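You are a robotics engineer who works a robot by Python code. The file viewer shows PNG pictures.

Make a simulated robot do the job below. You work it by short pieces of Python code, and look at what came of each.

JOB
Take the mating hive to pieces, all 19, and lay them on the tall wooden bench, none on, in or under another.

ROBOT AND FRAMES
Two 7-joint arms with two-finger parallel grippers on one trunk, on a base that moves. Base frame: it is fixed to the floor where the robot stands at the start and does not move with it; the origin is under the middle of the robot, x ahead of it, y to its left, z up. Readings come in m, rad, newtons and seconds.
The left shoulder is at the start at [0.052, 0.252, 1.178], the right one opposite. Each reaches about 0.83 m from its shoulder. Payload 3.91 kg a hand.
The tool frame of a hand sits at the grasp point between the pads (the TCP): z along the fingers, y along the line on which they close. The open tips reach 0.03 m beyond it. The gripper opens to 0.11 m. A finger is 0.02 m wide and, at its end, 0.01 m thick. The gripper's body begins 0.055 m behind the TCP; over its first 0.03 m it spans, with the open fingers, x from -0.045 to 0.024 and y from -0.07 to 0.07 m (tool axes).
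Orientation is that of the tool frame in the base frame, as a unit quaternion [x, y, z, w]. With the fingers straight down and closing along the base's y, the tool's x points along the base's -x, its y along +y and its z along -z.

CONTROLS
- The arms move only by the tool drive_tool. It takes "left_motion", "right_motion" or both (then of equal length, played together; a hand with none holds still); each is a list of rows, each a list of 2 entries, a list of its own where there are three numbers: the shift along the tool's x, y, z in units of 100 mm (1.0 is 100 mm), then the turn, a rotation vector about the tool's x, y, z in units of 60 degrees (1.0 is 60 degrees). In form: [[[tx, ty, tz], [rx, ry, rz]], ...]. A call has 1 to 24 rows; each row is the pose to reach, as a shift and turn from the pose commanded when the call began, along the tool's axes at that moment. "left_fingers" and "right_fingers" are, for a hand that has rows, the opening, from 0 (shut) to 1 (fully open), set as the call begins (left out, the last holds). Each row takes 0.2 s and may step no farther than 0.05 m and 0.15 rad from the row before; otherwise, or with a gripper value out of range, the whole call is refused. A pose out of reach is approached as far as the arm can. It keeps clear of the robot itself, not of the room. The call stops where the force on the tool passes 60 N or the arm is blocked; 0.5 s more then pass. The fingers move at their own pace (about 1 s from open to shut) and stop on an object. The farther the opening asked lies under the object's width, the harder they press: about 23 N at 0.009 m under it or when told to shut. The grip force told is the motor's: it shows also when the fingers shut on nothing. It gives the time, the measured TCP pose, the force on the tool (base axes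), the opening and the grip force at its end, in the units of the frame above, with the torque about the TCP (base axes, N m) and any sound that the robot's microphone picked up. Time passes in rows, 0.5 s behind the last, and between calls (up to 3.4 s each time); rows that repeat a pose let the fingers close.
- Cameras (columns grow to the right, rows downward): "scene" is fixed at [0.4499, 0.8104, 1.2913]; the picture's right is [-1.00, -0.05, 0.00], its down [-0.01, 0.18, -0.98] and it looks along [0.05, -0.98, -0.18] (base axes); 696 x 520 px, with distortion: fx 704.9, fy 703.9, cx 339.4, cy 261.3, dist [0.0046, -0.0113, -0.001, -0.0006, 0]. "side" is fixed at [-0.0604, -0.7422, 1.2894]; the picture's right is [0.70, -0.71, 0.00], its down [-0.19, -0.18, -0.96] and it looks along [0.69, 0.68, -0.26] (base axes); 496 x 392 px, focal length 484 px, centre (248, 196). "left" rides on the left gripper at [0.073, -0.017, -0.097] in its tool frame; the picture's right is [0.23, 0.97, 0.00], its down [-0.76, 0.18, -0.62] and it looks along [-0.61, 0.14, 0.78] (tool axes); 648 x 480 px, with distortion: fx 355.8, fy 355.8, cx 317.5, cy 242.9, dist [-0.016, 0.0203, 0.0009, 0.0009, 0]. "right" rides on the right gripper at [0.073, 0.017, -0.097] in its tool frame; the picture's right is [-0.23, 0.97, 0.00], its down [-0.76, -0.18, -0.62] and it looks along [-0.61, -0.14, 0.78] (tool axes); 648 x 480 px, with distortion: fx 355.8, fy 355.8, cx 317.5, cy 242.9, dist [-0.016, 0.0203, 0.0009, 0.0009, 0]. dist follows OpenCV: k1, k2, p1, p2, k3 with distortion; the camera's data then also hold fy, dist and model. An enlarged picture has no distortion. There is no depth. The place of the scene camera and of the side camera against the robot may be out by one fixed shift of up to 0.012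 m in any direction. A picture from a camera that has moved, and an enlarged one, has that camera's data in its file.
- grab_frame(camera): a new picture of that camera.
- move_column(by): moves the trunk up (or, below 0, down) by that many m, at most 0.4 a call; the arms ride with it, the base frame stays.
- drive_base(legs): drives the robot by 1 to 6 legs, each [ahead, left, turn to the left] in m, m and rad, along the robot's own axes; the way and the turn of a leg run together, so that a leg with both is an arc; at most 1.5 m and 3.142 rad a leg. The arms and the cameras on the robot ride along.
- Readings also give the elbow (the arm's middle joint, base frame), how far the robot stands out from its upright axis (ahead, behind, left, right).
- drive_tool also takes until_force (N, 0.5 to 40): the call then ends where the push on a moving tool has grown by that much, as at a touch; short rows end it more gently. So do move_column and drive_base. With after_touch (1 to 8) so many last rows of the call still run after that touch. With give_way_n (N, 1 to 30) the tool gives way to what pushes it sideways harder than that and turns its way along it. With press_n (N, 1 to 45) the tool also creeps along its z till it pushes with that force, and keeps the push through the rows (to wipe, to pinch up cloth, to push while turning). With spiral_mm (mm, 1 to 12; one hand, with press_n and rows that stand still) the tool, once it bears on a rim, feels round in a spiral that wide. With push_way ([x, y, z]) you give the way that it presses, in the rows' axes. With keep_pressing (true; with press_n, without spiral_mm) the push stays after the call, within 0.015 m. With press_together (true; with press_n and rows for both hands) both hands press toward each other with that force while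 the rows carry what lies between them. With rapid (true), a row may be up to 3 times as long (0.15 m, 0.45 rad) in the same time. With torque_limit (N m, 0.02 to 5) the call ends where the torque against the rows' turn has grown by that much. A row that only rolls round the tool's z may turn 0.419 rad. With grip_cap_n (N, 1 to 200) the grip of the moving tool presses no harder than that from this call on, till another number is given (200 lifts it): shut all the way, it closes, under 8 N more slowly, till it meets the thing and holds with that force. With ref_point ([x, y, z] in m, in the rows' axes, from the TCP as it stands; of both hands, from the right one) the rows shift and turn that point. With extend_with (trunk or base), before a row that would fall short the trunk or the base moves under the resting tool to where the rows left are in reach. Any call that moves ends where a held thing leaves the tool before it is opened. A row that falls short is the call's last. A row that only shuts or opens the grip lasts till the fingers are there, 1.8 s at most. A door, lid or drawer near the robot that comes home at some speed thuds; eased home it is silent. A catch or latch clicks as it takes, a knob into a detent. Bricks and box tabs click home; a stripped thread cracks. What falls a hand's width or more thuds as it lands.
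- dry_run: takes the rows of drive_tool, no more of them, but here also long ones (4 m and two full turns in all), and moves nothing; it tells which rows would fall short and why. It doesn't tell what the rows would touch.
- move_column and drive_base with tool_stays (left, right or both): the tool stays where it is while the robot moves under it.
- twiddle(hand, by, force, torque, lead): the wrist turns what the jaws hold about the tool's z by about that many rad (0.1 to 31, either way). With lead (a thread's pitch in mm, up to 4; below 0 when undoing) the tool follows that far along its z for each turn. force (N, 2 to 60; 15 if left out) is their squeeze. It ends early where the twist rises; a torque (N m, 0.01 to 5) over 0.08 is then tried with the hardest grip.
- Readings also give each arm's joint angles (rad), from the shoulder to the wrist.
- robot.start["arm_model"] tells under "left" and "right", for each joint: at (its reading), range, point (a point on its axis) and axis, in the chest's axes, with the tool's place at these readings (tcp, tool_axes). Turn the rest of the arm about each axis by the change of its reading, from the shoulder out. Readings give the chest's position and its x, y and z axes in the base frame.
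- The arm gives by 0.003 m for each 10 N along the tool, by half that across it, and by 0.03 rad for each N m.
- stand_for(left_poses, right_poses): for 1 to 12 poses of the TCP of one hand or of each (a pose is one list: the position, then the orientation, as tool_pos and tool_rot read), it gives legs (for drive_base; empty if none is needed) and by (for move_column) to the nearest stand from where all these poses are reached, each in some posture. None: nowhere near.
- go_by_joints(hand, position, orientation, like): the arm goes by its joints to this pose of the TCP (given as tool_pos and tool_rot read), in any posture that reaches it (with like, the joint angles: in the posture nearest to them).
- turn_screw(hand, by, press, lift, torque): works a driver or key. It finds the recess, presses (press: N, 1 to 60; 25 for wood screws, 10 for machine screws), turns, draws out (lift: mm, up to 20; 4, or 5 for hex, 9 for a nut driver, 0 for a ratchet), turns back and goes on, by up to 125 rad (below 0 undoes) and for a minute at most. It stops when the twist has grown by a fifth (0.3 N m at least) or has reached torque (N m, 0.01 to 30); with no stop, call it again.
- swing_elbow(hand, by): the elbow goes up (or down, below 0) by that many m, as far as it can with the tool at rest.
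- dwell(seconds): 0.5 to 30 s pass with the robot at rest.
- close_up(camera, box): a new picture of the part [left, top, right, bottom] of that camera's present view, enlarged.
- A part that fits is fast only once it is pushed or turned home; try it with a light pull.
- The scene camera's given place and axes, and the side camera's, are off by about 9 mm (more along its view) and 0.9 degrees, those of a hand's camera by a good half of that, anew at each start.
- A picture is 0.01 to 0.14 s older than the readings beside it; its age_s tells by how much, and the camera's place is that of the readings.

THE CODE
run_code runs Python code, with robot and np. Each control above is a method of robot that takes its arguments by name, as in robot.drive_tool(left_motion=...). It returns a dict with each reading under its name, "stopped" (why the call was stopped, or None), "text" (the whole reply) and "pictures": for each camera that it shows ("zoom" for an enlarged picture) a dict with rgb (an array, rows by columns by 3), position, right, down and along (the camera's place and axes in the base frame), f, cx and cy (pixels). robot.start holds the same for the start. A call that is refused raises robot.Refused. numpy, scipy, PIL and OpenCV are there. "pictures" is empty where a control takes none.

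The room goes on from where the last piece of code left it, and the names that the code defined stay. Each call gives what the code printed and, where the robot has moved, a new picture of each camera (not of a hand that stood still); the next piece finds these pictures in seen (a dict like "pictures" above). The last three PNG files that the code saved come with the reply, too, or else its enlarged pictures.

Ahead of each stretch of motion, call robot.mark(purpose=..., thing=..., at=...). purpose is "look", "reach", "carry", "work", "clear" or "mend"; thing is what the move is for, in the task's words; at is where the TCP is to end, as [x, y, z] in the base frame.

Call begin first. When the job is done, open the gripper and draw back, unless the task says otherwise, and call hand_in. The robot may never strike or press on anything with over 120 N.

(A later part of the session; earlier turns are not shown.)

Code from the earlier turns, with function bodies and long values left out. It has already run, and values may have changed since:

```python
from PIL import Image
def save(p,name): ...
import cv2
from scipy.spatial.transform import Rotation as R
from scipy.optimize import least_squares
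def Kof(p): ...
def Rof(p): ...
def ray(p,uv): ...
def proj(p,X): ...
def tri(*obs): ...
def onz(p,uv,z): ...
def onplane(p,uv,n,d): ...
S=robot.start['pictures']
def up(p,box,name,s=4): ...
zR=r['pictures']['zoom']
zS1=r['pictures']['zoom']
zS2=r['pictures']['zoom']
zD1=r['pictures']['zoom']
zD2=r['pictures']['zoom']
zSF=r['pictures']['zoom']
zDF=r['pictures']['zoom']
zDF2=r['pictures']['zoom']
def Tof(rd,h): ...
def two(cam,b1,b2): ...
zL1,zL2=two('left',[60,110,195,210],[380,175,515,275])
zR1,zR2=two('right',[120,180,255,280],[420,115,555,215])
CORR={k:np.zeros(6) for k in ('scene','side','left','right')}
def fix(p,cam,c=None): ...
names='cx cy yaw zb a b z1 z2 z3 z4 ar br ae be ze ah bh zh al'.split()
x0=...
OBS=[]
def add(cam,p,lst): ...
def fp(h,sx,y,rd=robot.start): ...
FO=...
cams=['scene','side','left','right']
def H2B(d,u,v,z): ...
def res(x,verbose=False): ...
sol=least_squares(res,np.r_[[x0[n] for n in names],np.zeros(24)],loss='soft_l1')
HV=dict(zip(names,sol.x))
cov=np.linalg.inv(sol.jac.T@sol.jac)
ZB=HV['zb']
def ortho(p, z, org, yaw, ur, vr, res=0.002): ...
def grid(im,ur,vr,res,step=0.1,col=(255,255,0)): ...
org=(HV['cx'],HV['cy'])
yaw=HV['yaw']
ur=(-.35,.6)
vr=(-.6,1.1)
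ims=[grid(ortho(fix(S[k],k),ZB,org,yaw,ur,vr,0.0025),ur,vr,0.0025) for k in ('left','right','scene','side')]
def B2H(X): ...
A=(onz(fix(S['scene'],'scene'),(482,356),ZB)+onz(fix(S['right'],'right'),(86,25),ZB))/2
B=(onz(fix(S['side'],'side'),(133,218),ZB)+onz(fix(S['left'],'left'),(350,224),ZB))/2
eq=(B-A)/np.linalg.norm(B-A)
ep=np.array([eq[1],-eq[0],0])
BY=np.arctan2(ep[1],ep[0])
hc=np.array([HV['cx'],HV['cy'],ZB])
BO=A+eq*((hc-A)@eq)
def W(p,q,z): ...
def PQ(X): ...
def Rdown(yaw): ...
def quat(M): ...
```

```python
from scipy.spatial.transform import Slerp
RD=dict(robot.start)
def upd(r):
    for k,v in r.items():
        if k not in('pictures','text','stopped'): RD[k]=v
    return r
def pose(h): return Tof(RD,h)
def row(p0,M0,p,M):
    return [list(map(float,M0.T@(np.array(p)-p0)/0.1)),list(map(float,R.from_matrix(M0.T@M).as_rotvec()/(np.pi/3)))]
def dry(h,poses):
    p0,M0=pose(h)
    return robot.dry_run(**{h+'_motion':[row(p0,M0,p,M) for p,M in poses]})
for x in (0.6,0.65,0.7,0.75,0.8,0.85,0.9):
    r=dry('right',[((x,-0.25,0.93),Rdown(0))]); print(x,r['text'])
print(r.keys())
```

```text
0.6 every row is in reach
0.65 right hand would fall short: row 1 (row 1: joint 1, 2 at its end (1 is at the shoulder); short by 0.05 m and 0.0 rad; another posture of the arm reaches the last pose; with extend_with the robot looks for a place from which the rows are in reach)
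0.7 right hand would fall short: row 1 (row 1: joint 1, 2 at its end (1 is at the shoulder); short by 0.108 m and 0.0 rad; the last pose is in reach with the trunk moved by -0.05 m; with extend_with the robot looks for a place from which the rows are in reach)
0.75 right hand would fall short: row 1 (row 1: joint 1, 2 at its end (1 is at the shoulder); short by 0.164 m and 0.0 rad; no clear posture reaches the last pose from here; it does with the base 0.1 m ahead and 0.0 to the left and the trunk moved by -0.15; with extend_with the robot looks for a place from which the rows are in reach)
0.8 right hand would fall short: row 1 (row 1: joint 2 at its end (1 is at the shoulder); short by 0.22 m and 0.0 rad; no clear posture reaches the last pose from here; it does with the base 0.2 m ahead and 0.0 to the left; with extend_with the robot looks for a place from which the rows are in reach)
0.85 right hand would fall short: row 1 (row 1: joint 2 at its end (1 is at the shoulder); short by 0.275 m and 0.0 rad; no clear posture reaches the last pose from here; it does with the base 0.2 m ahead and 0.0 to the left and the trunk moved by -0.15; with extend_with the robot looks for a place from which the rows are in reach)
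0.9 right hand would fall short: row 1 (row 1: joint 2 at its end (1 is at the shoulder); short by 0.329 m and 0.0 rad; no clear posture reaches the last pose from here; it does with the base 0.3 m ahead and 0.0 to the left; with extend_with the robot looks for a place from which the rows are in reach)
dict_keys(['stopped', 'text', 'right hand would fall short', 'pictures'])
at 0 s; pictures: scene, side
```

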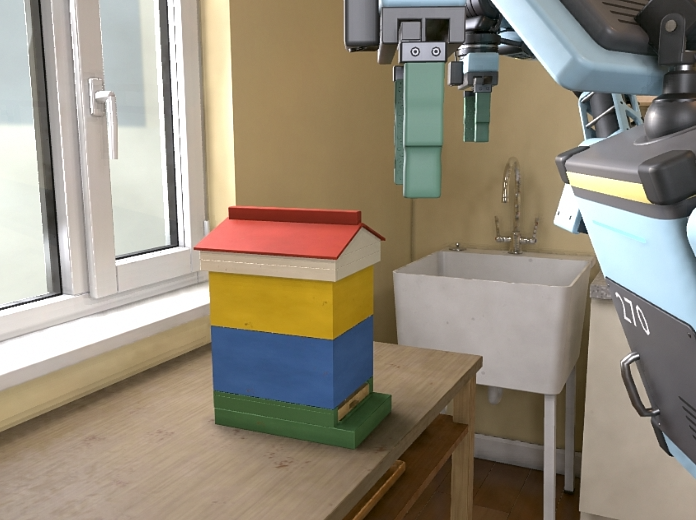

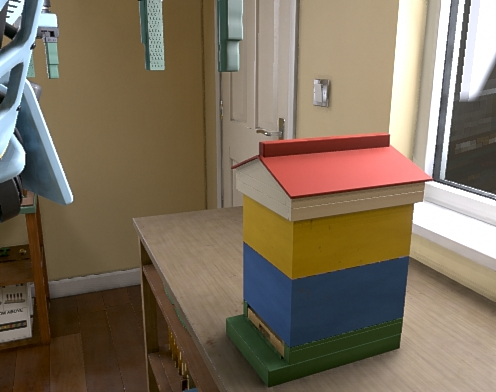

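```python
AM=robot.start['arm_model']
def rotm(a,t):
    a=np.array(a,float);a/=np.linalg.norm(a);K=np.array([[0,-a[2],a[1]],[a[2],0,-a[0]],[-a[1],a[0],0]])
    return np.eye(3)+np.sin(t)*K+(1-np.cos(t))*K@K
def chest(rd=None):
    rd=RD if rd is None else rd
    return np.array(rd['chest position'],float), np.array(rd['chest axes'],float).T
def fk(h,q,ch=None,full=False):
    m=AM[h]; Rm=np.eye(3); t=np.zeros(3); pts=[];axs=[]
    for i in range(7):
        P=np.array(m['point'][i]); pts.append(Rm@P+t); axs.append(Rm@np.array(m['axis'][i]))
        Ri=rotm(m['axis'][i],q[i]-m['at'][i]); t=t+Rm@(P-Ri@P); Rm=Rm@Ri
    cp,cR=chest() if ch is None else ch
    p=cp+cR@(Rm@np.array(m['tcp'])+t); M=cR@Rm@np.array(m['tool_axes']).T
    if full: return p,M,np.array(pts)@cR.T+cp,np.array(axs)@cR.T
    return p,M
for h in('left','right'):
    p,M,pts,axs=fk(h,RD[h+'_joint angles'],full=True); print(p,RD[h+'_tool_pos']); print(M); print(pts, RD[h+'_elbow'])
def ik(h,p,M,q0,ch=None,w=0.003,margin=0.05,it=60):
    rg=np.array(AM[h]['range']); lo,hi=rg[:,0]+margin,rg[:,1]-margin
    q=np.clip(np.array(q0,float),lo,hi); p=np.array(p,float)
    for k in range(it):
        pp,MM,pts,axs=fk(h,q,ch,True)
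        e=np.r_[p-pp,0.3*R.from_matrix(M@MM.T).as_rotvec()]
        if np.linalg.norm(e)<2e-4: break
        J=np.vstack([np.cross(axs,pp-pts).T,0.3*axs.T])
        act=np.ones(7)
        for _ in range(3):
            Ja=J*act; dq=Ja.T@np.linalg.solve(Ja@Ja.T+1e-3*np.eye(6),e)
            bad=((q<=lo+1e-9)&(dq<0))|((q>=hi-1e-9)&(dq>0))
            if not bad.any(): break
            act[bad]=0
        dq*=min(1,0.4/np.abs(dq).max()); q=np.clip(q+dq,lo,hi)
    return q,np.linalg.norm(e)
rng=np.random.default_rng(0)
def allik(h,p,M,ch=None,n=30):
    rg=np.array(AM[h]['range']); out=[]
    for k in range(n):
        q,e=ik(h,p,M,rng.uniform(rg[:,0],rg[:,1]),ch)
        if e<1e-3: out.append(q)
    return out
for tgt in [(0.53,-0.15,1.19),(0.65,-0.25,0.93),(0.5,-0.45,0.93)]:
    print(tgt)
    for q in sorted(allik('right',tgt,Rdown(0)),key=lambda q:q[1]): print(q.round(2),fk('right',q,full=True)[2][3].round(2))
```

```text
[0.4108 0.3562 1.2841] [0.4125, 0.3558, 1.2835]
[[-1.     -0.0018 -0.0003]
 [-0.0018  1.     -0.0001]
 [ 0.0003 -0.0001 -1.    ]]
[[0.0514 0.1819 1.1784]
 [0.0514 0.2519 1.1784]
 [0.0784 0.3327 1.2304]
 [0.1651 0.5063 1.3626]
 [0.2507 0.4739 1.4096]
 [0.4108 0.3562 1.4741]
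 [0.4108 0.3562 1.4191]] [0.1665, 0.5103, 1.3624]
[ 0.266  -0.3397  1.31  ] [0.2671, -0.3397, 1.3099]
[[-1.      0.0008  0.0011]
 [ 0.0008  1.      0.0005]
 [-0.0011  0.0005 -1.    ]]
[[ 0.0514 -0.1821  1.1784]
 [ 0.0514 -0.2521  1.1784]
 [ 0.0354 -0.329   1.24  ]
 [ 0.0216 -0.5     1.4004]
 [ 0.1035 -0.4607  1.4485]
 [ 0.2659 -0.3397  1.5   ]
 [ 0.2659 -0.3397  1.445 ]] [0.0215, -0.5012, 1.3997]
(0.53, -0.15, 1.19)
[ 2.2   0.45 -1.32  1.39 -1.41  1.96 -2.14] [ 0.35 -0.37  1.26]
[ 2.2   0.45 -1.32  1.4   1.73 -1.96  1.  ] [ 0.35 -0.37  1.26]
[ 2.25  0.46 -1.4   1.4   1.79 -1.91  0.99] [ 0.35 -0.37  1.27]
[ 2.26  0.46 -1.41  1.4   1.79 -1.9   0.99] [ 0.35 -0.37  1.27]
[ 2.45  0.47 -1.72  1.39 -1.15  1.72 -2.21] [ 0.33 -0.38  1.32]
(0.65, -0.25, 0.93)
code10:34: RuntimeWarning: divide by zero encountered in scalar divide
  dq*=min(1,0.4/np.abs(dq).max()); q=np.clip(q+dq,lo,hi)
[ 1.57 -0.33  0.82  0.91  2.25  1.78  2.78] [ 0.36 -0.16  1.07]
[ 1.56 -0.32  0.76  0.91  2.3   1.8   2.8 ] [ 0.36 -0.17  1.07]
[ 1.54 -0.29  0.7   0.91  2.37  1.82  2.82] [ 0.36 -0.17  1.07]
[ 2.21 -0.28  2.49  0.91  0.79  1.12  2.81] [ 0.37 -0.18  1.23]
[ 2.21 -0.27  2.51  0.91 -2.37 -1.12 -0.32] [ 0.37 -0.18  1.24]
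[ 2.21 -0.27  2.51  0.91  0.77  1.11  2.82] [ 0.37 -0.18  1.24]
[ 2.21 -0.27  2.51  0.91  0.77  1.11  2.82] [ 0.37 -0.18  1.24]
[ 1.51 -0.26  0.6   0.91 -0.68 -1.85 -0.29] [ 0.36 -0.18  1.06]
[ 1.43  0.06 -0.14  0.91  0.16 -1.94  0.08] [ 0.35 -0.27  1.04]
[ 1.53  0.27 -0.66  0.91  0.73 -1.83  0.31] [ 0.36 -0.32  1.06]
[ 2.16  0.32 -2.34  0.91 -0.95  1.18 -2.76] [ 0.37 -0.34  1.22]
[ 2.16  0.32 -2.33  0.91  2.19 -1.18  0.39] [ 0.37 -0.34  1.22]
[ 2.11  0.36 -2.19  0.91 -1.09  1.23 -2.72] [ 0.37 -0.35  1.21]
[ 2.1   0.37 -2.15  0.91  2.02 -1.25  0.43] [ 0.37 -0.35  1.21]
[ 2.09  0.37 -2.13  0.91  2.   -1.25  0.43] [ 0.37 -0.35  1.2 ]
[ 2.09  0.38 -2.11  0.91  1.98 -1.26  0.44] [ 0.37 -0.35  1.2 ]
[ 2.05  0.39 -2.03  0.91  1.91 -1.3   0.45] [ 0.37 -0.35  1.19]
[ 1.87  0.43 -1.59  0.91  1.54 -1.48  0.48] [ 0.36 -0.36  1.15]
(0.5, -0.45, 0.93)
[ 1.81 -0.34  1.54  1.58  1.71  1.55  1.9 ] [ 0.37 -0.17  1.13]
[ 1.5  -0.27  1.12  1.58  2.03  1.86  2.  ] [ 0.35 -0.19  1.04]
[ 1.42 -0.22  1.01  1.58 -1.   -1.95 -1.09] [ 0.34 -0.2   1.02]
[ 2.27 -0.21  2.18  1.58  1.23  1.06  1.95] [ 0.37 -0.21  1.26]
[ 1.06  0.87 -0.36  1.58  1.   -1.95  0.26] [ 0.21 -0.5   1.02]
[ 1.11  0.94 -0.48  1.58  1.09 -1.88  0.3 ] [ 0.21 -0.51  1.04]
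[ 1.12  0.94 -0.49  1.58 -2.05  1.88 -2.84] [ 0.21 -0.51  1.04]
[ 2.48  1.01 -2.5   1.58 -1.28  1.1  -2.77] [ 0.23 -0.52  1.25]
[ 2.47  1.01 -2.5   1.58 -1.28  1.1  -2.77] [ 0.23 -0.52  1.25]
[ 2.44  1.03 -2.45  1.58  1.83 -1.13  0.38] [ 0.23 -0.53  1.24]
[ 1.28  1.06 -0.8   1.58  1.26 -1.73  0.37] [ 0.2  -0.53  1.08]
[ 2.25  1.11 -2.15  1.58 -1.44  1.26 -2.73] [ 0.22 -0.54  1.21]
[ 2.22  1.12 -2.1   1.58 -1.46  1.28 -2.73] [ 0.22 -0.54  1.21]
[-0.75  2.08  0.79  1.58  1.79 -1.17  0.39] [ 0.22 -0.53  1.23]
[-0.51  2.33  0.27  1.58 -0.99  0.88 -2.89] [ 0.25 -0.49  1.3 ]
[-0.5   2.36  0.24  1.58  2.19 -0.86  0.23] [ 0.26 -0.48  1.31]
[-0.48  2.42  0.16  1.58  2.3  -0.8   0.17] [ 0.26 -0.47  1.32]
at 0 s; pictures: none, as the robot has not moved
```

```python
import time
t0=time.time()
for p in (0.36,0.40,0.44,0.48):
  for q in (0.0,0.06,0.12,0.2):
    r=robot.stand_for(left_poses=[list(W(p,q+0.3,0.92))+quat(Rdown(BY))],right_poses=[list(W(p,q-0.3,0.92))+quat(Rdown(BY))])
    if r['legs']:
        l=np.array(r['legs']).sum(0); print(p,q,PQ([l[0],l[1],0]).round(3),round(l[2]-BY,2),r['by'])
    else: print(p,q,r['legs'],r['by'])
print(time.time()-t0)
```

```text
0.36 0.0 [-0.285 -0.115  0.   ] -0.1 -0.1
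0.36 0.06 [-0.285 -0.115  0.   ] -0.1 -0.2
0.36 0.12 None None
0.36 0.2 None None
0.4 0.0 None None
0.4 0.06 None None
0.4 0.12 None None
0.4 0.2 None None
0.44 0.0 None None
0.44 0.06 None None
0.44 0.12 None None
0.44 0.2 None None
0.48 0.0 None None
0.48 0.06 None None
0.48 0.12 None None
0.48 0.2 None None
7.483129978179932
at 0 s; pictures: scene, side
```

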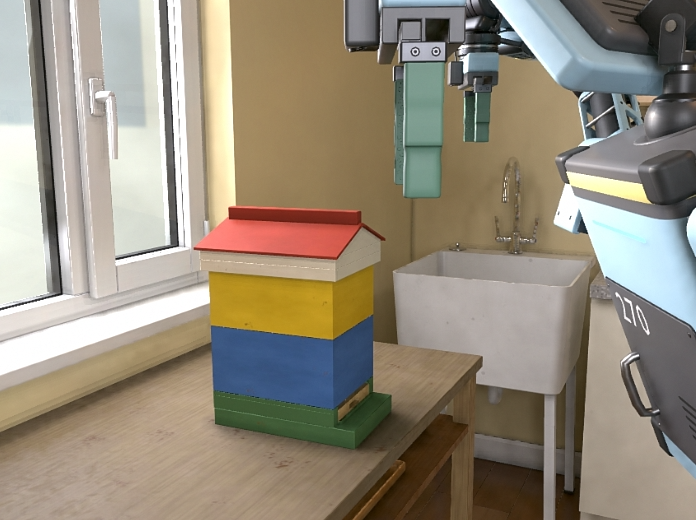

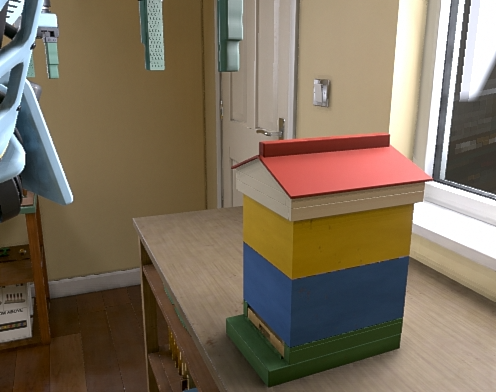

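```python
def Rt(yaw,tilt=0.0,roll=0.0):
    # fingers down, tilted forward (away from the robot) by tilt about the closing axis
    return R.from_euler('z',yaw).as_matrix()@R.from_euler('y',-tilt).as_matrix()@R.from_euler('x',roll).as_matrix()@np.diag([-1.,1,-1])
def chest_at(p,q,head=None):
    head=BY if head is None else head
    Z=R.from_euler('z',head).as_matrix(); cp,cR=chest(robot.start)
    return W(p,q,0)+Z@cp, Z@cR
CH=chest_at(-0.30,0.10)
HY=HV['yaw']
print(Rt(0,0.4))
for tilt in (0,0.2,0.35):
  print('tilt',tilt)
  q=np.array([2.3,0.5,-1.6,1.4,-1.2,1.7,-2.2])
  for P in [(0.196,0,1.27),(0.196,0,1.187),(0.37,-0.28,1.2),(0.38,-0.28,0.93),(0.42,-0.30,0.93),(0.12,-0.4,0.94),(0.12,-0.15,0.94)]:
    q,e=ik('right',W(*P),Rt(HY,tilt),q,CH); print('R',P,q.round(2),round(e,4),PQ(fk('right',q,CH,True)[2][3]).round(2))
  q=np.array([2.3,0.5,-1.6,1.4,-1.2,1.7,-2.2])
  for P in [(0.196,0,1.24),(0.196,-0.05,1.24),(0.196,0,1.1),(0.196,0,0.99),(0.12,0.15,0.94),(0.12,0.4,0.94),(0.37,0.25,0.94),(0.35,0.5,0.94),(0.13,0.68,0.94)]:
    q,e=ik('left',W(*P),Rt(HY,tilt),q,CH); print('L',P,q.round(2),round(e,4),PQ(fk('left',q,CH,True)[2][3]).round(2))
```

```text
[[-0.9211  0.      0.3894]
 [ 0.      1.      0.    ]
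 [-0.3894  0.     -0.9211]]
tilt 0
R (0.196, 0, 1.27) [ 2.51  0.33 -1.54  1.29 -1.12  1.9  -2.15] 0.0001 [ 0.03 -0.23  1.35]
R (0.196, 0, 1.187) [ 2.39  0.41 -1.59  1.5  -1.18  1.75 -2.07] 0.0 [ 0.04 -0.26  1.31]
R (0.37, -0.28, 1.2) [ 2.28  0.51 -1.52  0.69 -1.57  1.86 -2.95] 0.0417 [ 0.04 -0.29  1.28]
R (0.38, -0.28, 0.93) [ 1.89  0.54 -1.63  0.74 -1.57  1.43 -2.95] 0.0252 [ 0.05 -0.3   1.15]
R (0.42, -0.3, 0.93) [ 1.9   0.51 -1.67  0.67 -1.57  1.37 -2.95] 0.0592 [ 0.06 -0.29  1.16]
R (0.12, -0.4, 0.94) [ 1.96  1.44 -1.71  1.79 -1.6   1.43 -2.83] 0.0 [-0.18 -0.48  1.17]
R (0.12, -0.15, 0.94) [ 1.95  0.98 -1.71  2.1  -1.65  1.44 -2.07] 0.0 [-0.04 -0.41  1.17]
L (0.196, 0, 1.24) [ 2.47 -0.26 -1.56  0.72 -1.14  1.85 -2.05] 0.0002 [0.03 0.24 1.33]
L (0.196, -0.05, 1.24) [ 2.48 -0.35 -1.57  0.64 -1.13  1.81 -2.04] 0.0206 [0.01 0.21 1.33]
L (0.196, 0, 1.1) [ 2.28 -0.13 -1.69  1.09 -1.22  1.58 -1.88] 0.0001 [0.06 0.28 1.28]
L (0.196, 0, 0.99) [ 2.12 -0.13 -1.8   1.17 -1.33  1.41 -1.83] 0.0001 [0.07 0.28 1.22]
L (0.12, 0.15, 0.94) [ 2.15  0.35 -1.93  1.89 -1.49  1.24 -1.59] 0.0 [0.07 0.44 1.23]
L (0.12, 0.4, 0.94) [ 2.27  1.06 -2.1   2.09 -1.57  1.27 -2.1 ] 0.0 [-0.07  0.63  1.22]
L (0.37, 0.25, 0.94) [ 1.99  0.11 -1.93  0.61 -1.26  1.39 -2.63] 0.0002 [0.09 0.36 1.18]
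L (0.35, 0.5, 0.94) [ 1.95  0.59 -1.77  0.74 -1.42  1.43 -2.95] 0.0003 [0.04 0.51 1.17]
L (0.13, 0.68, 0.94) [ 2.07  1.44 -1.84  1.57 -1.57  1.41 -2.95] 0.0092 [-0.18  0.68  1.18]
tilt 0.2
R (0.196, 0, 1.27) [ 2.54  0.41 -1.54  1.47 -1.23  1.77 -2.08] 0.0001 [ 0.02 -0.26  1.35]
R (0.196, 0, 1.187) [ 2.43  0.47 -1.6   1.66 -1.32  1.63 -1.99] 0.0 [ 0.03 -0.28  1.32]
R (0.37, -0.28, 1.2) [ 2.3   0.58 -1.54  0.79 -1.57  1.7  -2.95] 0.0163 [ 0.03 -0.31  1.28]
R (0.38, -0.28, 0.93) [ 1.87  0.62 -1.61  0.85 -1.6   1.26 -2.95] 0.0003 [ 0.04 -0.32  1.15]
R (0.42, -0.3, 0.93) [ 1.9   0.57 -1.69  0.74 -1.57  1.19 -2.95] 0.0328 [ 0.05 -0.31  1.16]
R (0.12, -0.4, 0.94) [ 2.    1.55 -1.77  1.92 -1.69  1.23 -2.8 ] 0.0001 [-0.21 -0.48  1.17]
R (0.12, -0.15, 0.94) [ 1.98  1.04 -1.77  2.24 -1.87  1.34 -1.95] 0.0001 [-0.05 -0.42  1.18]
L (0.196, 0, 1.24) [ 2.51 -0.17 -1.57  0.98 -1.25  1.72 -1.93] 0.0 [0.03 0.27 1.35]
L (0.196, -0.05, 1.24) [ 2.51 -0.35 -1.57  0.73 -1.27  1.73 -1.99] 0.0044 [0.01 0.21 1.34]
L (0.196, 0, 1.1) [ 2.32 -0.09 -1.7   1.28 -1.38  1.49 -1.74] 0.0001 [0.06 0.29 1.29]
L (0.196, 0, 0.99) [ 2.16 -0.1  -1.83  1.34 -1.51  1.33 -1.66] 0.0 [0.07 0.29 1.24]
L (0.12, 0.15, 0.94) [ 2.2   0.33 -1.98  2.02 -1.72  1.21 -1.39] 0.0 [0.07 0.43 1.24]
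L (0.12, 0.4, 0.94) [ 2.37  1.1  -2.23  2.22 -1.8   1.15 -1.95] 0.0 [-0.08  0.64  1.23]
L (0.37, 0.25, 0.94) [ 2.07  0.25 -2.01  0.99 -1.38  1.14 -2.38] 0.0 [0.08 0.41 1.2 ]
L (0.35, 0.5, 0.94) [ 2.1   0.72 -2.04  1.07 -1.36  1.11 -2.79] 0.0002 [0.02 0.55 1.2 ]
L (0.13, 0.68, 0.94) [ 2.4   1.55 -2.17  1.68 -1.62  1.21 -2.95] 0.0024 [-0.21  0.68  1.18]
tilt 0.35
R (0.196, 0, 1.27) [ 2.57  0.45 -1.55  1.6  -1.33  1.68 -2.02] 0.0001 [ 0.01 -0.27  1.36]
R (0.196, 0, 1.187) [ 2.46  0.51 -1.62  1.79 -1.44  1.55 -1.91] 0.0 [ 0.02 -0.29  1.32]
R (0.37, -0.28, 1.2) [ 2.35  0.65 -1.66  0.9  -1.49  1.53 -2.94] 0.0 [ 0.02 -0.33  1.28]
R (0.38, -0.28, 0.93) [ 1.93  0.73 -1.75  1.06 -1.6   1.05 -2.82] 0.0002 [ 0.02 -0.35  1.16]
R (0.42, -0.3, 0.93) [ 1.9   0.62 -1.71  0.81 -1.57  1.05 -2.95] 0.0145 [ 0.04 -0.32  1.16]
R (0.12, -0.4, 0.94) [ 2.02  1.63 -1.81  1.99 -1.78  1.08 -2.77] 0.0001 [-0.24 -0.49  1.17]
R (0.12, -0.15, 0.94) [ 1.99  1.08 -1.82  2.33 -2.06  1.29 -1.85] 0.0002 [-0.07 -0.43  1.18]
L (0.196, 0, 1.24) [ 2.54 -0.13 -1.59  1.13 -1.35  1.64 -1.83] 0.0002 [0.02 0.28 1.36]
L (0.196, -0.05, 1.24) [ 2.54 -0.31 -1.6   0.88 -1.35  1.65 -1.9 ] 0.0001 [0.01 0.22 1.35]
L (0.196, 0, 1.1) [ 2.37 -0.08 -1.74  1.4  -1.49  1.42 -1.63] 0.0001 [0.06 0.3  1.3 ]
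L (0.196, 0, 0.99) [ 2.21 -0.11 -1.89  1.45 -1.63  1.27 -1.52] 0.0 [0.07 0.29 1.25]
L (0.12, 0.15, 0.94) [ 2.26  0.29 -2.06  2.1  -1.88  1.19 -1.21] 0.0 [0.07 0.42 1.26]
L (0.12, 0.4, 0.94) [ 2.49  1.09 -2.41  2.32 -2.01  1.05 -1.78] 0.0001 [-0.09  0.64  1.25]
L (0.37, 0.25, 0.94) [ 2.15  0.29 -2.15  1.17 -1.48  0.95 -2.19] 0.0001 [0.07 0.42 1.22]
L (0.35, 0.5, 0.94) [ 2.19  0.78 -2.19  1.24 -1.42  0.89 -2.66] 0.0002 [0.   0.57 1.22]
L (0.13, 0.68, 0.94) [ 2.58  1.65 -2.32  1.76 -1.71  1.1  -2.95] 0.0 [-0.24  0.69  1.16]
at 0 s; pictures: none, as the robot has not moved
```

```python
def Rf(yaw,tilt=0.0,roll=0.0): return Rt(yaw,tilt,roll)@np.diag([-1.,-1,1])
def brief(r):
    print('stopped:',r.get('stopped'),'t',r.get('time_s'))
    for h in('left','right'):
        if h+'_tool_pos' in r:
            print(h,'pq',PQ(r[h+'_tool_pos']).round(4),'F',r.get(h+'_ft_force'),'T',r.get(h+'_ft_torque'),'w',r.get(h+'_width'),'g',r.get(h+'_finger_force'),'q',np.round(r.get(h+'_joint angles'),2))
def leg_to(p,q,head):
    x,y,th=RD['robot x, y, heading']; d=W(p,q,0)[:2]-np.array([x,y]); c,s=np.cos(th),np.sin(th)
    d=np.array([c*d[0]+s*d[1],-s*d[0]+c*d[1]]); t=head-th
    V=np.eye(2) if abs(t)<1e-6 else np.array([[np.sin(t),-(1-np.cos(t))],[1-np.cos(t),np.sin(t)]])/t
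    a=np.linalg.solve(V,d); return [float(a[0]),float(a[1]),float(t)]
lg=leg_to(-0.305,0.09,BY); print(lg)
robot.mark(purpose='reach',thing='roof of the mating hive',at=list(W(0.196,0,1.187)))
r=upd(robot.drive_base(legs=[lg])); print(r['text']); print(PQ(list(RD['robot x, y, heading'][:2])+[0]))
```

```text
[0.14425079014950393, -0.0008914633268589532, -0.41981687291978104]
time_s: 2.0
left_tool_pos: [0.6612, 0.1247, 1.2834]
left_tool_rot: [0.21, 0.978, 0.0, 0.0]
left_ft_force: [0.3, -0.4, 0.2]
left_ft_torque: [0.01, -0.02, 0.01]
left_width: 0.11
left_finger_force: 0.1
left_joint angles: [-0.086, 2.199, 1.0, 1.66, -0.953, 1.885, -2.506]
left_elbow: [0.4991, 0.359, 1.3616]
right_tool_pos: [0.2419, -0.4507, 1.3098]
right_tool_rot: [0.211, 0.978, 0.0, 0.0]
right_ft_force: [-0.1, 0.1, 0.2]
right_ft_torque: [-0.01, 0.03, -0.03]
right_width: 0.1101
right_finger_force: 0.1
right_joint angles: [0.646, 2.262, 0.459, 2.002, -0.613, 1.819, -2.501]
right_elbow: [-0.0456, -0.4964, 1.4003]
trunk travel left (down, up): [-0.437, 0.077]
robot x, y, heading: [0.1364, -0.0325, -0.426]
stands out: [0.464, 0.28, 0.584, 0.581]
chest position: [0.1685, -0.046, 1.1843]
chest axes: [[0.842, -0.3801, -0.3828], [0.4115, 0.9114, 0.0001], [0.3489, -0.1576, 0.9238]]
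[-0.3074  0.0855  0.    ]
at 2 s; pictures: scene, right, left, side
```

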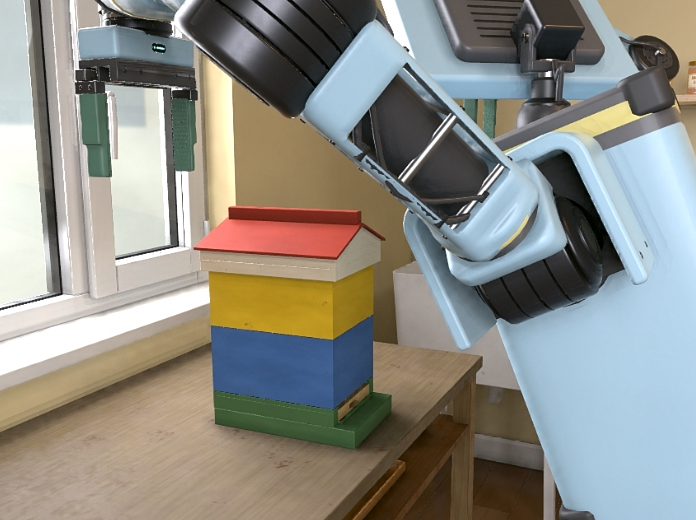

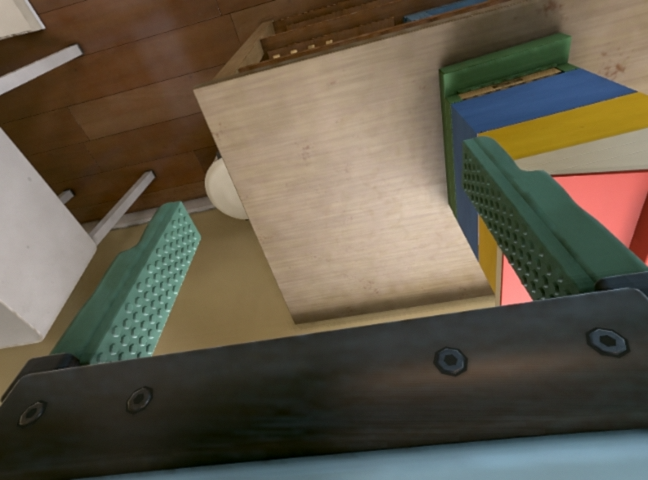

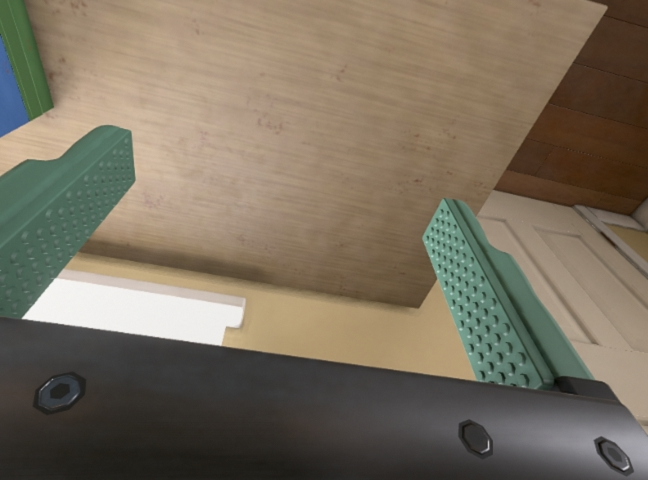

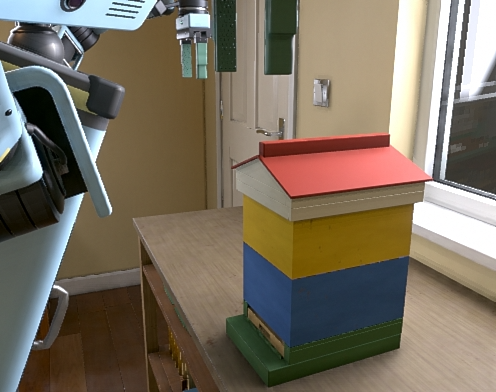

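```python
S1=dict(seen)
for k,uv in [('right',(194,90)),('right',(295,323)),('left',(607,6)),('left',(419,308))]:
    print(k,PQ(onz(fix(S1[k],k),uv,ZB)))
def HB(u,v,z): return H2B(HV,u,v,z)
def boxedges(u0,u1,v0,v1,z0,z1,T=HB):
    c=[[u,v,z] for u in(u0,u1) for v in(v0,v1) for z in(z0,z1)]
    return [(T(*c[i]),T(*c[j])) for i in range(8) for j in range(i) if bin(i^j).count('1')==1]
def overlay(p,cam,edges,name,s=2,col=(255,0,255)):
    q=fix(p,cam); im=cv2.resize(np.asarray(p['rgb']).astype(np.uint8),None,fx=s,fy=s,interpolation=cv2.INTER_CUBIC)
    for a,b in edges:
        X=np.linspace(a,b,8)
        if (((X-q['position'])@q['along'])<0.01).any(): continue
        uv=(proj(q,X)+0.5)*s-0.5
        if np.abs(uv).max()>2e4: continue
        cv2.polylines(im,[np.round(uv*16).astype(np.int32)],False,col,1,cv2.LINE_AA,4)
    Image.fromarray(im).save(name); return im
E=boxedges(-HV['a'],HV['a'],-HV['b'],HV['b'],HV['z2'],HV['z3'])+boxedges(-HV['al'],HV['a'],-HV['b'],HV['b'],ZB,HV['z1'])
overlay(S1['right'],'right',E,'a.png'); overlay(S1['left'],'left',E,'b.png')
q=np.array([2.4,0.5,-1.6,1.5,-1.3,1.6,1.1])
for P,t in [((0.196,0,1.26),0.2),((0.196,0,1.187),0.2),((0.3,-0.2,1.25),0.2),((0.36,-0.28,1.1),.2),((0.38,-0.28,0.93),0.2),((0.39,-0.28,0.93),0.35)]:
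    q,e=ik('right',W(*P),Rf(HY,t),q); print('R',P,q.round(2),round(e,4),PQ(fk('right',q,None,True)[2][3]).round(2))
```

```text
right [ 0.0016 -0.4626  0.823 ]
right [ 0.5877 -0.4646  0.823 ]
left [0.0043 0.8036 0.823 ]
left [0.595  0.8051 0.823 ]
R (0.196, 0, 1.26) [ 2.53  0.37 -1.55  1.45 -1.24  1.75  1.06] 0.0 [ 0.02 -0.26  1.35]
R (0.196, 0, 1.187) [ 2.44  0.42 -1.61  1.62 -1.32  1.62  1.15] 0.0002 [ 0.03 -0.28  1.32]
R (0.3, -0.2, 1.25) [ 2.46  0.58 -1.63  1.08 -1.39  1.77  0.47] 0.0001 [ 0.01 -0.32  1.31]
R (0.36, -0.28, 1.1) [ 2.2   0.64 -1.69  0.93 -1.48  1.51  0.24] 0.0001 [ 0.02 -0.34  1.24]
R (0.38, -0.28, 0.93) [ 1.92  0.58 -1.72  0.82 -1.52  1.22  0.2 ] 0.0001 [ 0.04 -0.32  1.16]
R (0.39, -0.28, 0.93) [ 1.92  0.65 -1.73  0.96 -1.59  1.06  0.29] 0.0 [ 0.03 -0.34  1.16]
at 2 s; pictures: a.png, b.png
```

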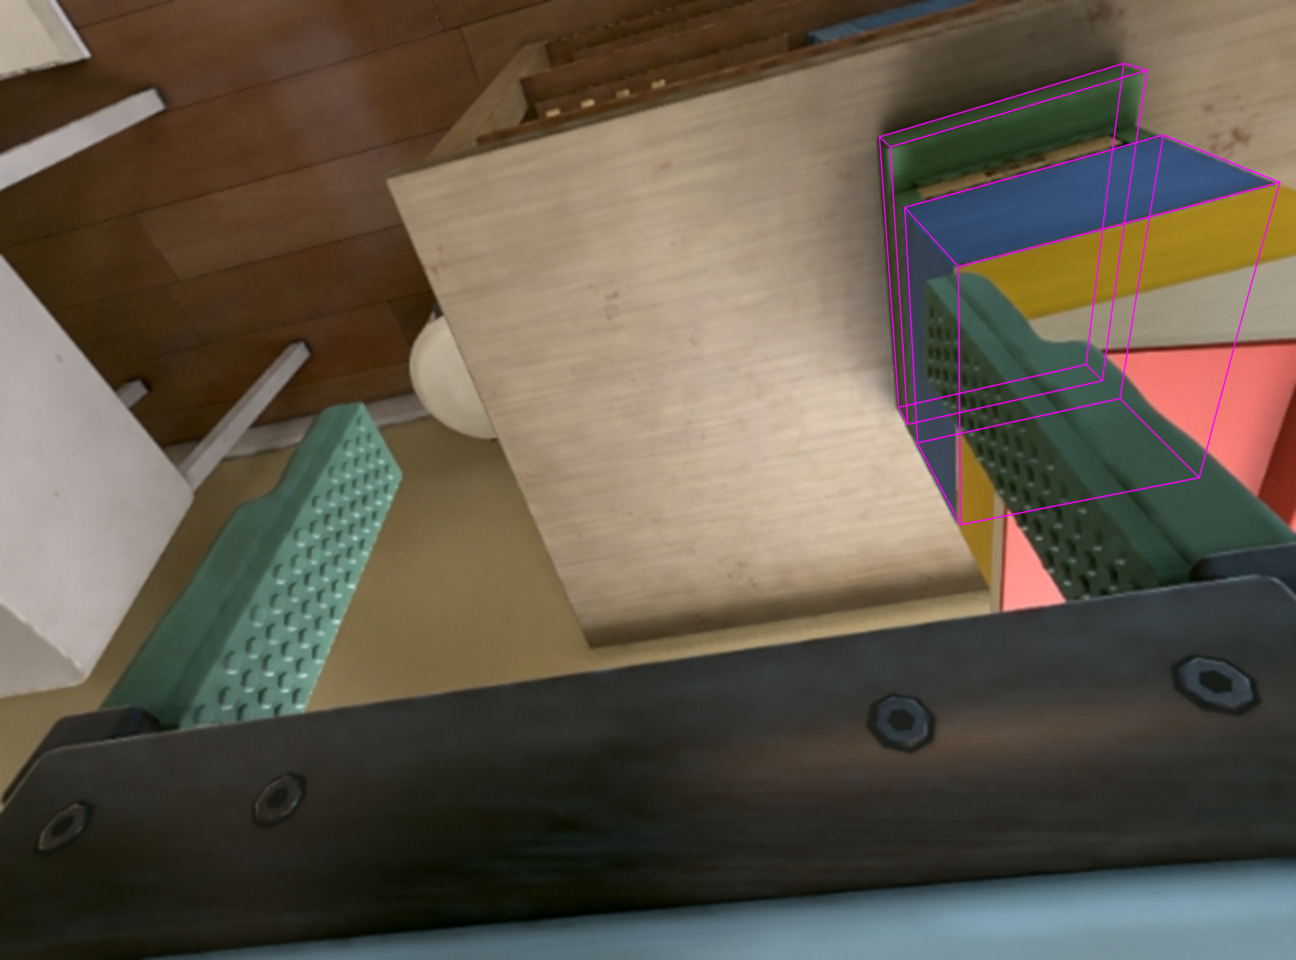

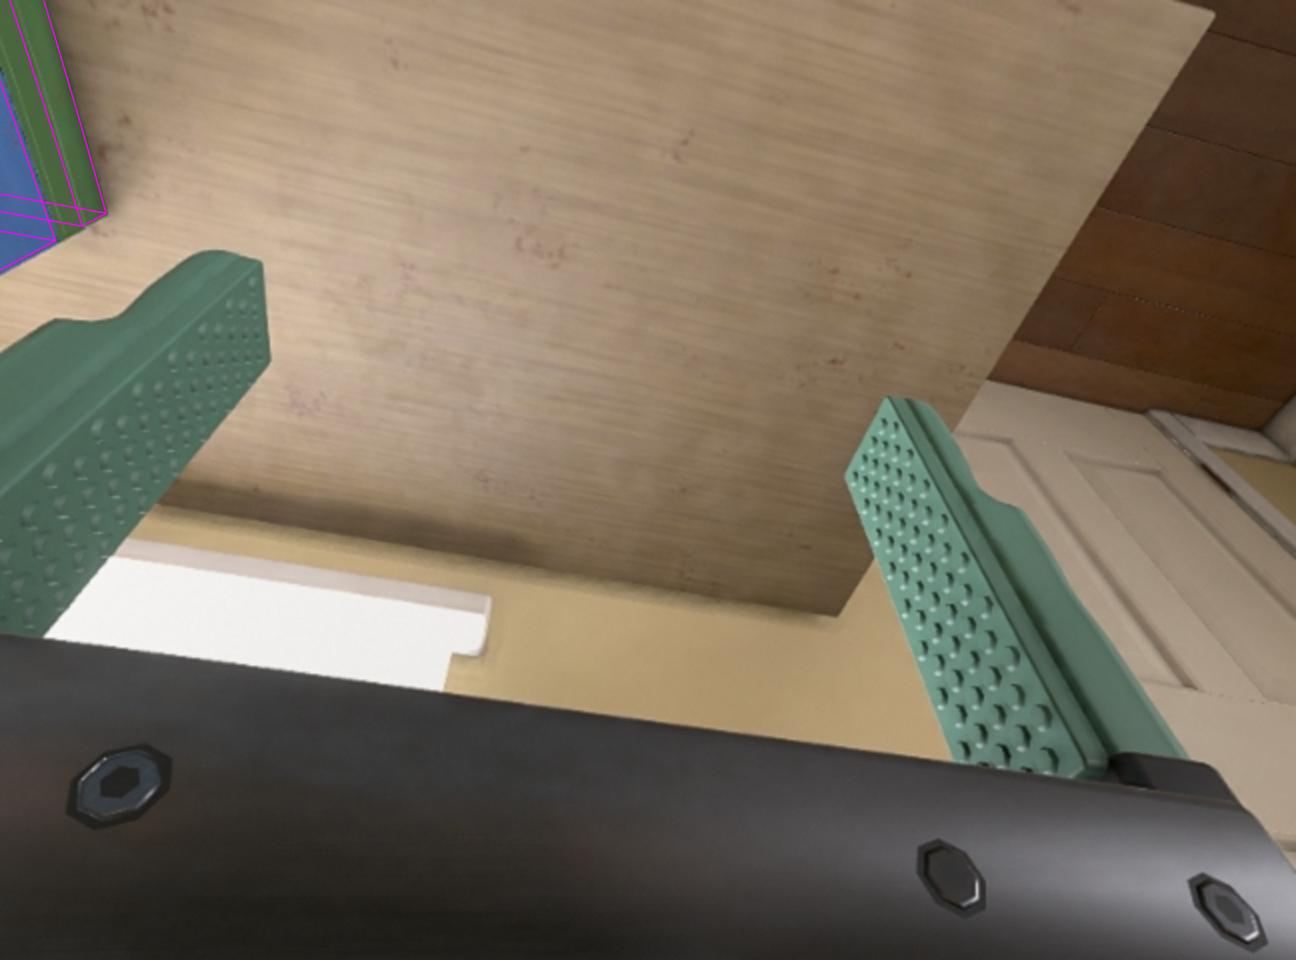

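```python
TR=0.3
Mg=Rf(HY,TR); Pg=HB(-0.0065,0,1.1887)
Ppre=Pg-Mg[:,2]*0.085
q,e=ik('right',Ppre,Mg,[2.45,0.5,-1.6,1.5,-1.3,1.6,1.1]); print(q,e)
robot.mark(purpose='reach',thing='roof of the mating hive',at=list(Pg))
try:
    r=upd(robot.go_by_joints(hand='right',position=list(Ppre),orientation=quat(Mg),like=list(q))); print(r['text'])
except robot.Refused as ex: print('refused',ex)
```

```text
[ 2.5945  0.4334 -1.5468  1.6295 -1.2536  1.6988  1.1745] 2.46777748949293e-05
refused it found no way there; nothing moved
at 2 s; pictures: scene, side
```

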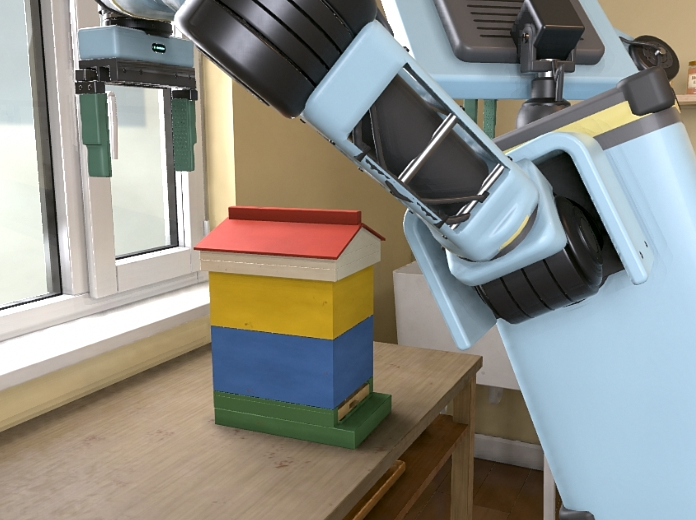

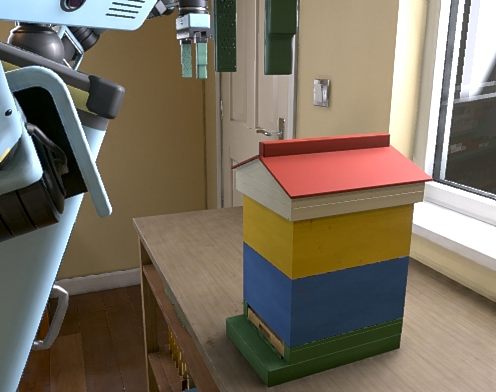

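```python
def jpath(h,qa,qb,n=21,ch=None):
    P=np.array([fk(h,qa+(qb-qa)*t,ch)[0] for t in np.linspace(0,1,n)])
    a,b=P[0],P[-1]; d=b-a; t=np.clip((P-a)@d/max(d@d,1e-9),0,1)
    dev=np.linalg.norm(P-(a+t[:,None]*d),axis=1).max(); sink=min(a[2],b[2])-P[:,2].min()
    return dev,sink,P
qa=np.array(RD['right_joint angles']); dev,sink,P=jpath('right',qa,q); print(dev,sink); print(np.array([PQ(x) for x in P[::2]]).round(2))
print('present branch')
for h,lst in (('right',[(0.19,0,1.27),(0.19,0,1.187),(0.196,0,1.1),(0.196,0,0.99),(0.3,-0.28,1.2),(0.34,-0.28,0.93),(0.38,-0.28,0.93),(0.12,-0.4,0.94),(0.12,-0.15,0.94)]),('left',[(0.196,0,1.24),(0.196,0,1.1),(0.196,0,0.99),(0.12,0.15,0.94),(0.12,0.4,0.94),(0.35,0.25,0.94),(0.35,0.5,0.94),(0.13,0.68,0.94)])):
  for t in (0,0.3):
    qq=np.array(RD[h+'_joint angles'])
    for Pq in lst:
        qq,e=ik(h,W(*Pq),Rt(HY,t),qq,margin=0.02,it=150); print(h,t,Pq,qq.round(2),round(e,4))
```

```text
0.144434724913444 0.048743389329648945
[[-0.04 -0.25  1.31]
 [-0.04 -0.3   1.3 ]
 [-0.02 -0.33  1.28]
 [ 0.01 -0.34  1.25]
 [ 0.04 -0.33  1.23]
 [ 0.09 -0.29  1.22]
 [ 0.12 -0.23  1.22]
 [ 0.14 -0.17  1.23]
 [ 0.16 -0.1   1.25]
 [ 0.16 -0.05  1.26]
 [ 0.16 -0.    1.27]]
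present branch
right 0 (0.19, 0, 1.27) [-0.78  2.55  1.84  1.58 -1.23  1.86 -1.97] 0.0965
right 0 (0.19, 0, 1.187) [-0.94  2.55  1.84  1.69 -1.34  1.81 -1.94] 0.0768
right 0 (0.196, 0, 1.1) [-1.13  2.55  1.84  1.75 -1.49  1.76 -1.94] 0.067
right 0 (0.196, 0, 0.99) [-1.13  2.55  1.52  1.82 -1.55  1.46 -1.97] 0.0476
right 0 (0.3, -0.28, 1.2) [-0.81  2.53  1.57  0.88 -1.47  1.93 -2.91] 0.0
right 0 (0.34, -0.28, 0.93) [-1.13  2.55  1.23  0.89 -1.34  1.35 -2.93] 0.0041
right 0 (0.38, -0.28, 0.93) [-1.13  2.55  1.24  0.87 -1.35  1.3  -2.95] 0.0371
right 0 (0.12, -0.4, 0.94) [-0.9   1.75  1.12  1.8  -1.57  1.38 -2.79] 0.0
right 0 (0.12, -0.15, 0.94) [-0.96  2.25  1.15  2.07 -1.57  1.29 -2.04] 0.0
right 0.3 (0.19, 0, 1.27) [-0.64  2.55  1.68  1.69 -1.34  1.68 -1.96] 0.0682
right 0.3 (0.19, 0, 1.187) [-0.87  2.55  1.77  1.82 -1.52  1.69 -1.88] 0.0528
right 0.3 (0.196, 0, 1.1) [-1.04  2.55  1.72  1.9  -1.68  1.61 -1.85] 0.0375
right 0.3 (0.196, 0, 0.99) [-1.13  2.55  1.5   1.96 -1.85  1.39 -1.8 ] 0.0282
right 0.3 (0.3, -0.28, 1.2) [-0.82  2.32  1.62  1.27 -1.55  1.67 -2.74] 0.0
right 0.3 (0.34, -0.28, 0.93) [-1.13  2.35  1.28  1.25 -1.58  1.06 -2.71] 0.0002
right 0.3 (0.38, -0.28, 0.93) [-1.13  2.5   1.22  0.97 -1.44  1.04 -2.86] 0.0
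right 0.3 (0.12, -0.4, 0.94) [-0.85  1.57  1.07  1.98 -1.76  1.14 -2.74] 0.0
right 0.3 (0.12, -0.15, 0.94) [-0.92  2.18  1.08  2.28 -1.95  1.18 -1.8 ] 0.0002
left 0 (0.196, 0, 1.24) [-0.59  2.55  1.48  1.7  -1.13  1.36 -1.68] 0.233
left 0 (0.196, 0, 1.1) [-0.83  2.55  1.48  1.81 -1.37  1.31 -1.59] 0.2211
left 0 (0.196, 0, 0.99) [-1.13  2.55  1.52  1.96 -1.58  1.22 -1.72] 0.1829
left 0 (0.12, 0.15, 0.94) [-1.13  2.55  1.39  2.04 -1.62  1.33 -1.65] 0.0466
left 0 (0.12, 0.4, 0.94) [-1.08  2.02  1.31  2.06 -1.62  1.39 -2.16] 0.0
left 0 (0.35, 0.25, 0.94) [-1.13  2.55  1.38  1.38 -1.51  1.28 -2.32] 0.0802
left 0 (0.35, 0.5, 0.94) [-1.13  2.55  1.22  0.73 -1.3   1.37 -2.98] 0.0064
left 0 (0.13, 0.68, 0.94) [-1.09  1.71  1.33  1.52 -1.57  1.41 -2.98] 0.0126
left 0.3 (0.196, 0, 1.24) [-0.67  2.55  1.63  1.84 -1.41  1.41 -1.58] 0.2119
left 0.3 (0.196, 0, 1.1) [-0.97  2.55  1.63  1.95 -1.67  1.4  -1.51] 0.1989
left 0.3 (0.196, 0, 0.99) [-1.13  2.55  1.63  1.98 -1.89  1.4  -1.51] 0.1983
left 0.3 (0.12, 0.15, 0.94) [-1.13  2.55  1.36  2.19 -1.96  1.35 -1.45] 0.043
left 0.3 (0.12, 0.4, 0.94) [-1.06  1.91  1.24  2.26 -1.96  1.25 -1.98] 0.0
left 0.3 (0.35, 0.25, 0.94) [-1.13  2.55  1.35  1.48 -1.78  1.12 -2.14] 0.0485
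left 0.3 (0.35, 0.5, 0.94) [-1.13  2.33  1.3   1.13 -1.55  1.09 -2.75] 0.0001
left 0.3 (0.13, 0.68, 0.94) [-1.08  1.55  1.31  1.68 -1.64  1.11 -2.98] 0.0029
at 2 s; pictures: none, as the robot has not moved
```

```python
def family(h,p,M,q0,ch=None,step=0.12,n=14):
    q0,e=ik(h,p,M,q0,ch); out=[q0]
    for sg in (1,-1):
        q=q0.copy(); prev=None
        for k in range(n):
            pp,MM,pts,axs=fk(h,q,ch,True); J=np.vstack([np.cross(axs,pp-pts).T,0.3*axs.T])
            nv=np.linalg.svd(J)[2][-1]
            if prev is None: nv=nv*sg*np.sign(nv[2])
            elif nv@prev<0: nv=-nv
            prev=nv; qn,e=ik(h,p,M,q+nv*step,ch)
            if e>1e-3 or np.abs(qn-q).max()<0.01: break
            q=qn; out.append(q)
    return sorted(out,key=lambda q:q[2])
for qq in family('right',Ppre,Mg,q):
    dev,sink,P=jpath('right',qa,qq); print(qq.round(2),round(dev,3),round(sink,3),PQ(fk('right',qq,None,True)[2][3]).round(2))
```

```text
[ 2.92  0.37 -1.99  1.63 -0.96  1.41  1.03] 0.122 0.036 [-0.06 -0.26  1.43]
[ 2.87  0.39 -1.92  1.63 -1.01  1.45  1.06] 0.126 0.037 [-0.05 -0.27  1.42]
[ 2.82  0.41 -1.85  1.63 -1.06  1.5   1.09] 0.13 0.04 [-0.04 -0.27  1.41]
[ 2.76  0.42 -1.78  1.63 -1.11  1.54  1.11] 0.133 0.042 [-0.03 -0.27  1.4 ]
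[ 2.71  0.43 -1.7   1.63 -1.16  1.59  1.13] 0.137 0.044 [-0.02 -0.28  1.39]
[ 2.65  0.43 -1.62  1.63 -1.21  1.65  1.16] 0.14 0.046 [-0.01 -0.28  1.38]
[ 2.59  0.43 -1.55  1.63 -1.25  1.7   1.17] 0.144 0.049 [-0.   -0.28  1.36]
[ 2.54  0.43 -1.47  1.63 -1.3   1.75  1.19] 0.148 0.051 [ 0.01 -0.28  1.35]
[ 2.48  0.42 -1.39  1.63 -1.35  1.81  1.2 ] 0.152 0.054 [ 0.02 -0.28  1.34]
[ 2.42  0.41 -1.32  1.63 -1.39  1.86  1.22] 0.156 0.057 [ 0.03 -0.27  1.32]
[ 2.37  0.4  -1.24  1.63 -1.44  1.92  1.23] 0.159 0.06 [ 0.03 -0.27  1.31]
[ 2.33  0.38 -1.19  1.63 -1.47  1.96  1.23] 0.162 0.062 [ 0.04 -0.27  1.3 ]
at 2 s; pictures: none, as the robot has not moved
```

```python
def grip_pts(w=0.11,h='right'):
    pts=[[sx*0.01,sy*(w/2+0.01),z] for sx in(-1,1) for sy in(-1,1) for z in(0.03,-0.01)]
    pts+=[[x,y,z] for x in(-0.045,0.024) for y in(-0.07,0,0.07) for z in(-0.055,-0.085)]
    pts+=[[0.073+dx,(0.017 if h=='right' else -0.017)+dy,-0.097+dz] for dx in(-.025,.025) for dy in(-.025,.025) for dz in(-.025,.025)]
    return np.array(pts)
def clear_box(Xs,u0,u1,v0,v1,z1):
    Hh=np.array([B2H(x) for x in Xs]); d=np.maximum(np.maximum(np.array([u0,v0,-9])-Hh,Hh-np.array([u1,v1,z1])),0)
    return np.linalg.norm(d,axis=1).min()
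fam=family('right',Ppre,Mg,q)
done=False
for qq in [fam[4],fam[2]]:
    cl=min(clear_box(grip_pts()@fk('right',qa+(qq-qa)*t)[1].T+fk('right',qa+(qq-qa)*t)[0],-.125,.125,-.105,.105,1.176) for t in np.linspace(0,1,41))
    print(qq.round(2),'clear',cl)
    if cl<0.03: continue
    try:
        r=upd(robot.go_by_joints(hand='right',position=list(Ppre),orientation=quat(Mg),like=list(qq))); print(r['text']); done=True; break
    except robot.Refused as ex: print('refused',ex)
```

```text
[ 2.71  0.43 -1.7   1.63 -1.16  1.59  1.13] clear 0.029178776725623735
[ 2.82  0.41 -1.85  1.63 -1.06  1.5   1.09] clear 0.02450410499080708
at 2 s; pictures: none, as the robot has not moved
```

```python
Pm=W(0.12,-0.17,1.28)
fam=family('right',Pm,Mg,[2.5,0.7,-1.6,1.8,-1.3,1.6,1.0])
cands=[]
for qq in fam:
    dev,sink,P=jpath('right',qa,qq)
    cl=min(clear_box(grip_pts()@fk('right',qa+(qq-qa)*t)[1].T+fk('right',qa+(qq-qa)*t)[0],-.125,.125,-.105,.105,1.176) for t in np.linspace(0,1,21))
    print(qq.round(2),round(dev,3),round(sink,3),round(cl,3)); cands.append((qq,dev,sink,cl))
```

```text
[ 2.92  0.88 -1.86  1.88 -1.11  1.66  0.91] 0.117 0.053 0.06
[ 2.87  0.89 -1.8   1.88 -1.13  1.68  0.92] 0.118 0.053 0.061
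[ 2.81  0.9  -1.72  1.88 -1.16  1.73  0.94] 0.12 0.053 0.062
[ 2.74  0.9  -1.63  1.88 -1.18  1.77  0.96] 0.121 0.053 0.063
[ 2.67  0.9  -1.55  1.88 -1.21  1.81  0.97] 0.122 0.053 0.063
[ 2.61  0.9  -1.46  1.88 -1.23  1.85  0.99] 0.124 0.054 0.064
[ 2.54  0.9  -1.38  1.88 -1.26  1.89  1.  ] 0.125 0.054 0.065
[ 2.48  0.89 -1.29  1.88 -1.28  1.93  1.02] 0.127 0.054 0.066
[ 2.44  0.88 -1.25  1.88 -1.3   1.96  1.03] 0.127 0.054 0.066
at 2 s; pictures: none, as the robot has not moved
```

```python
res_=[]
for p_ in (0.1,0.16,0.22):
 for q_ in (-0.2,-0.14,-0.07,0):
  for z_ in (1.24,1.28,1.32):
   for j in ([2.6,0.7,-1.6,1.8,-1.3,1.6,1.0],[2.85,0.7,-1.95,1.8,-1.1,1.5,1.0]):
    qq,e=ik('right',W(p_,q_,z_),Mg,j)
    if e>1e-3: continue
    dev,sink,P=jpath('right',qa,qq,11)
    cl=min(clear_box(grip_pts()@fk('right',qa+(qq-qa)*t)[1].T+fk('right',qa+(qq-qa)*t)[0],-.125,.125,-.105,.105,1.176) for t in np.linspace(0,1,15))
    if sink<0.042 and cl>0.04: print(p_,q_,z_,qq.round(2),round(dev,3),round(sink,3),round(cl,3))
```

```text
0.1 -0.2 1.24 [ 2.67  1.06 -1.6   2.04 -1.23  1.76  0.96] 0.118 0.03 0.041
0.1 -0.07 1.28 [ 2.92  0.66 -1.81  1.89 -1.03  1.57  1.13] 0.101 0.042 0.061
0.1 0 1.28 [ 2.92  0.46 -1.8   1.81 -0.99  1.51  1.21] 0.102 0.033 0.048
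0.16 -0.2 1.24 [ 2.61  0.96 -1.64  1.84 -1.31  1.72  0.85] 0.131 0.038 0.043
at 2 s; pictures: none, as the robot has not moved
```

```python
for Pq,j in [((0.16,-0.2,1.24),[2.61,0.96,-1.64,1.84,-1.31,1.72,0.85]),((0.1,-0.07,1.28),[2.85,0.66,-1.75,1.89,-1.05,1.6,1.13]),((0.1,-0.2,1.24),[2.67,1.06,-1.6,2.04,-1.23,1.76,0.96])]:
    qq,e=ik('right',W(*Pq),Mg,j)
    try:
        r=upd(robot.go_by_joints(hand='right',position=list(W(*Pq)),orientation=quat(Mg),like=list(qq))); print(Pq); print(r['text']); break
    except robot.Refused as ex: print('refused',Pq,ex)
```

```text
(0.16, -0.2, 1.24)
time_s: 6.8
left_tool_pos: [0.6598, 0.1229, 1.2843]
left_tool_rot: [0.21, 0.978, 0.0, 0.001]
left_ft_force: [0.1, 0.6, 0.2]
left_ft_torque: [-0.01, -0.01, 0.04]
left_width: 0.11
left_finger_force: 0.1
left_joint angles: [-0.072, 2.203, 0.988, 1.656, -0.946, 1.881, -2.51]
left_elbow: [0.4963, 0.3642, 1.3618]
right_tool_pos: [0.447, -0.4849, 1.2402]
right_tool_rot: [0.972, -0.183, 0.145, 0.029]
right_ft_force: [0.9, -0.4, 0.0]
right_ft_torque: [0.02, 0.01, 0.02]
right_width: 0.1101
right_finger_force: 0.1
right_joint angles: [2.595, 0.956, -1.609, 1.838, -1.312, 1.735, 0.85]
right_elbow: [0.1398, -0.5866, 1.3004]
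trunk travel left (down, up): [-0.437, 0.077]
robot x, y, heading: [0.1366, -0.0326, -0.426]
stands out: [0.531, 0.28, 0.584, 0.575]
chest position: [0.1699, -0.0449, 1.1849]
chest axes: [[0.8412, -0.3801, -0.3845], [0.4117, 0.9113, 0.0], [0.3504, -0.1583, 0.9231]]
at 7 s; pictures: scene, right, side
```

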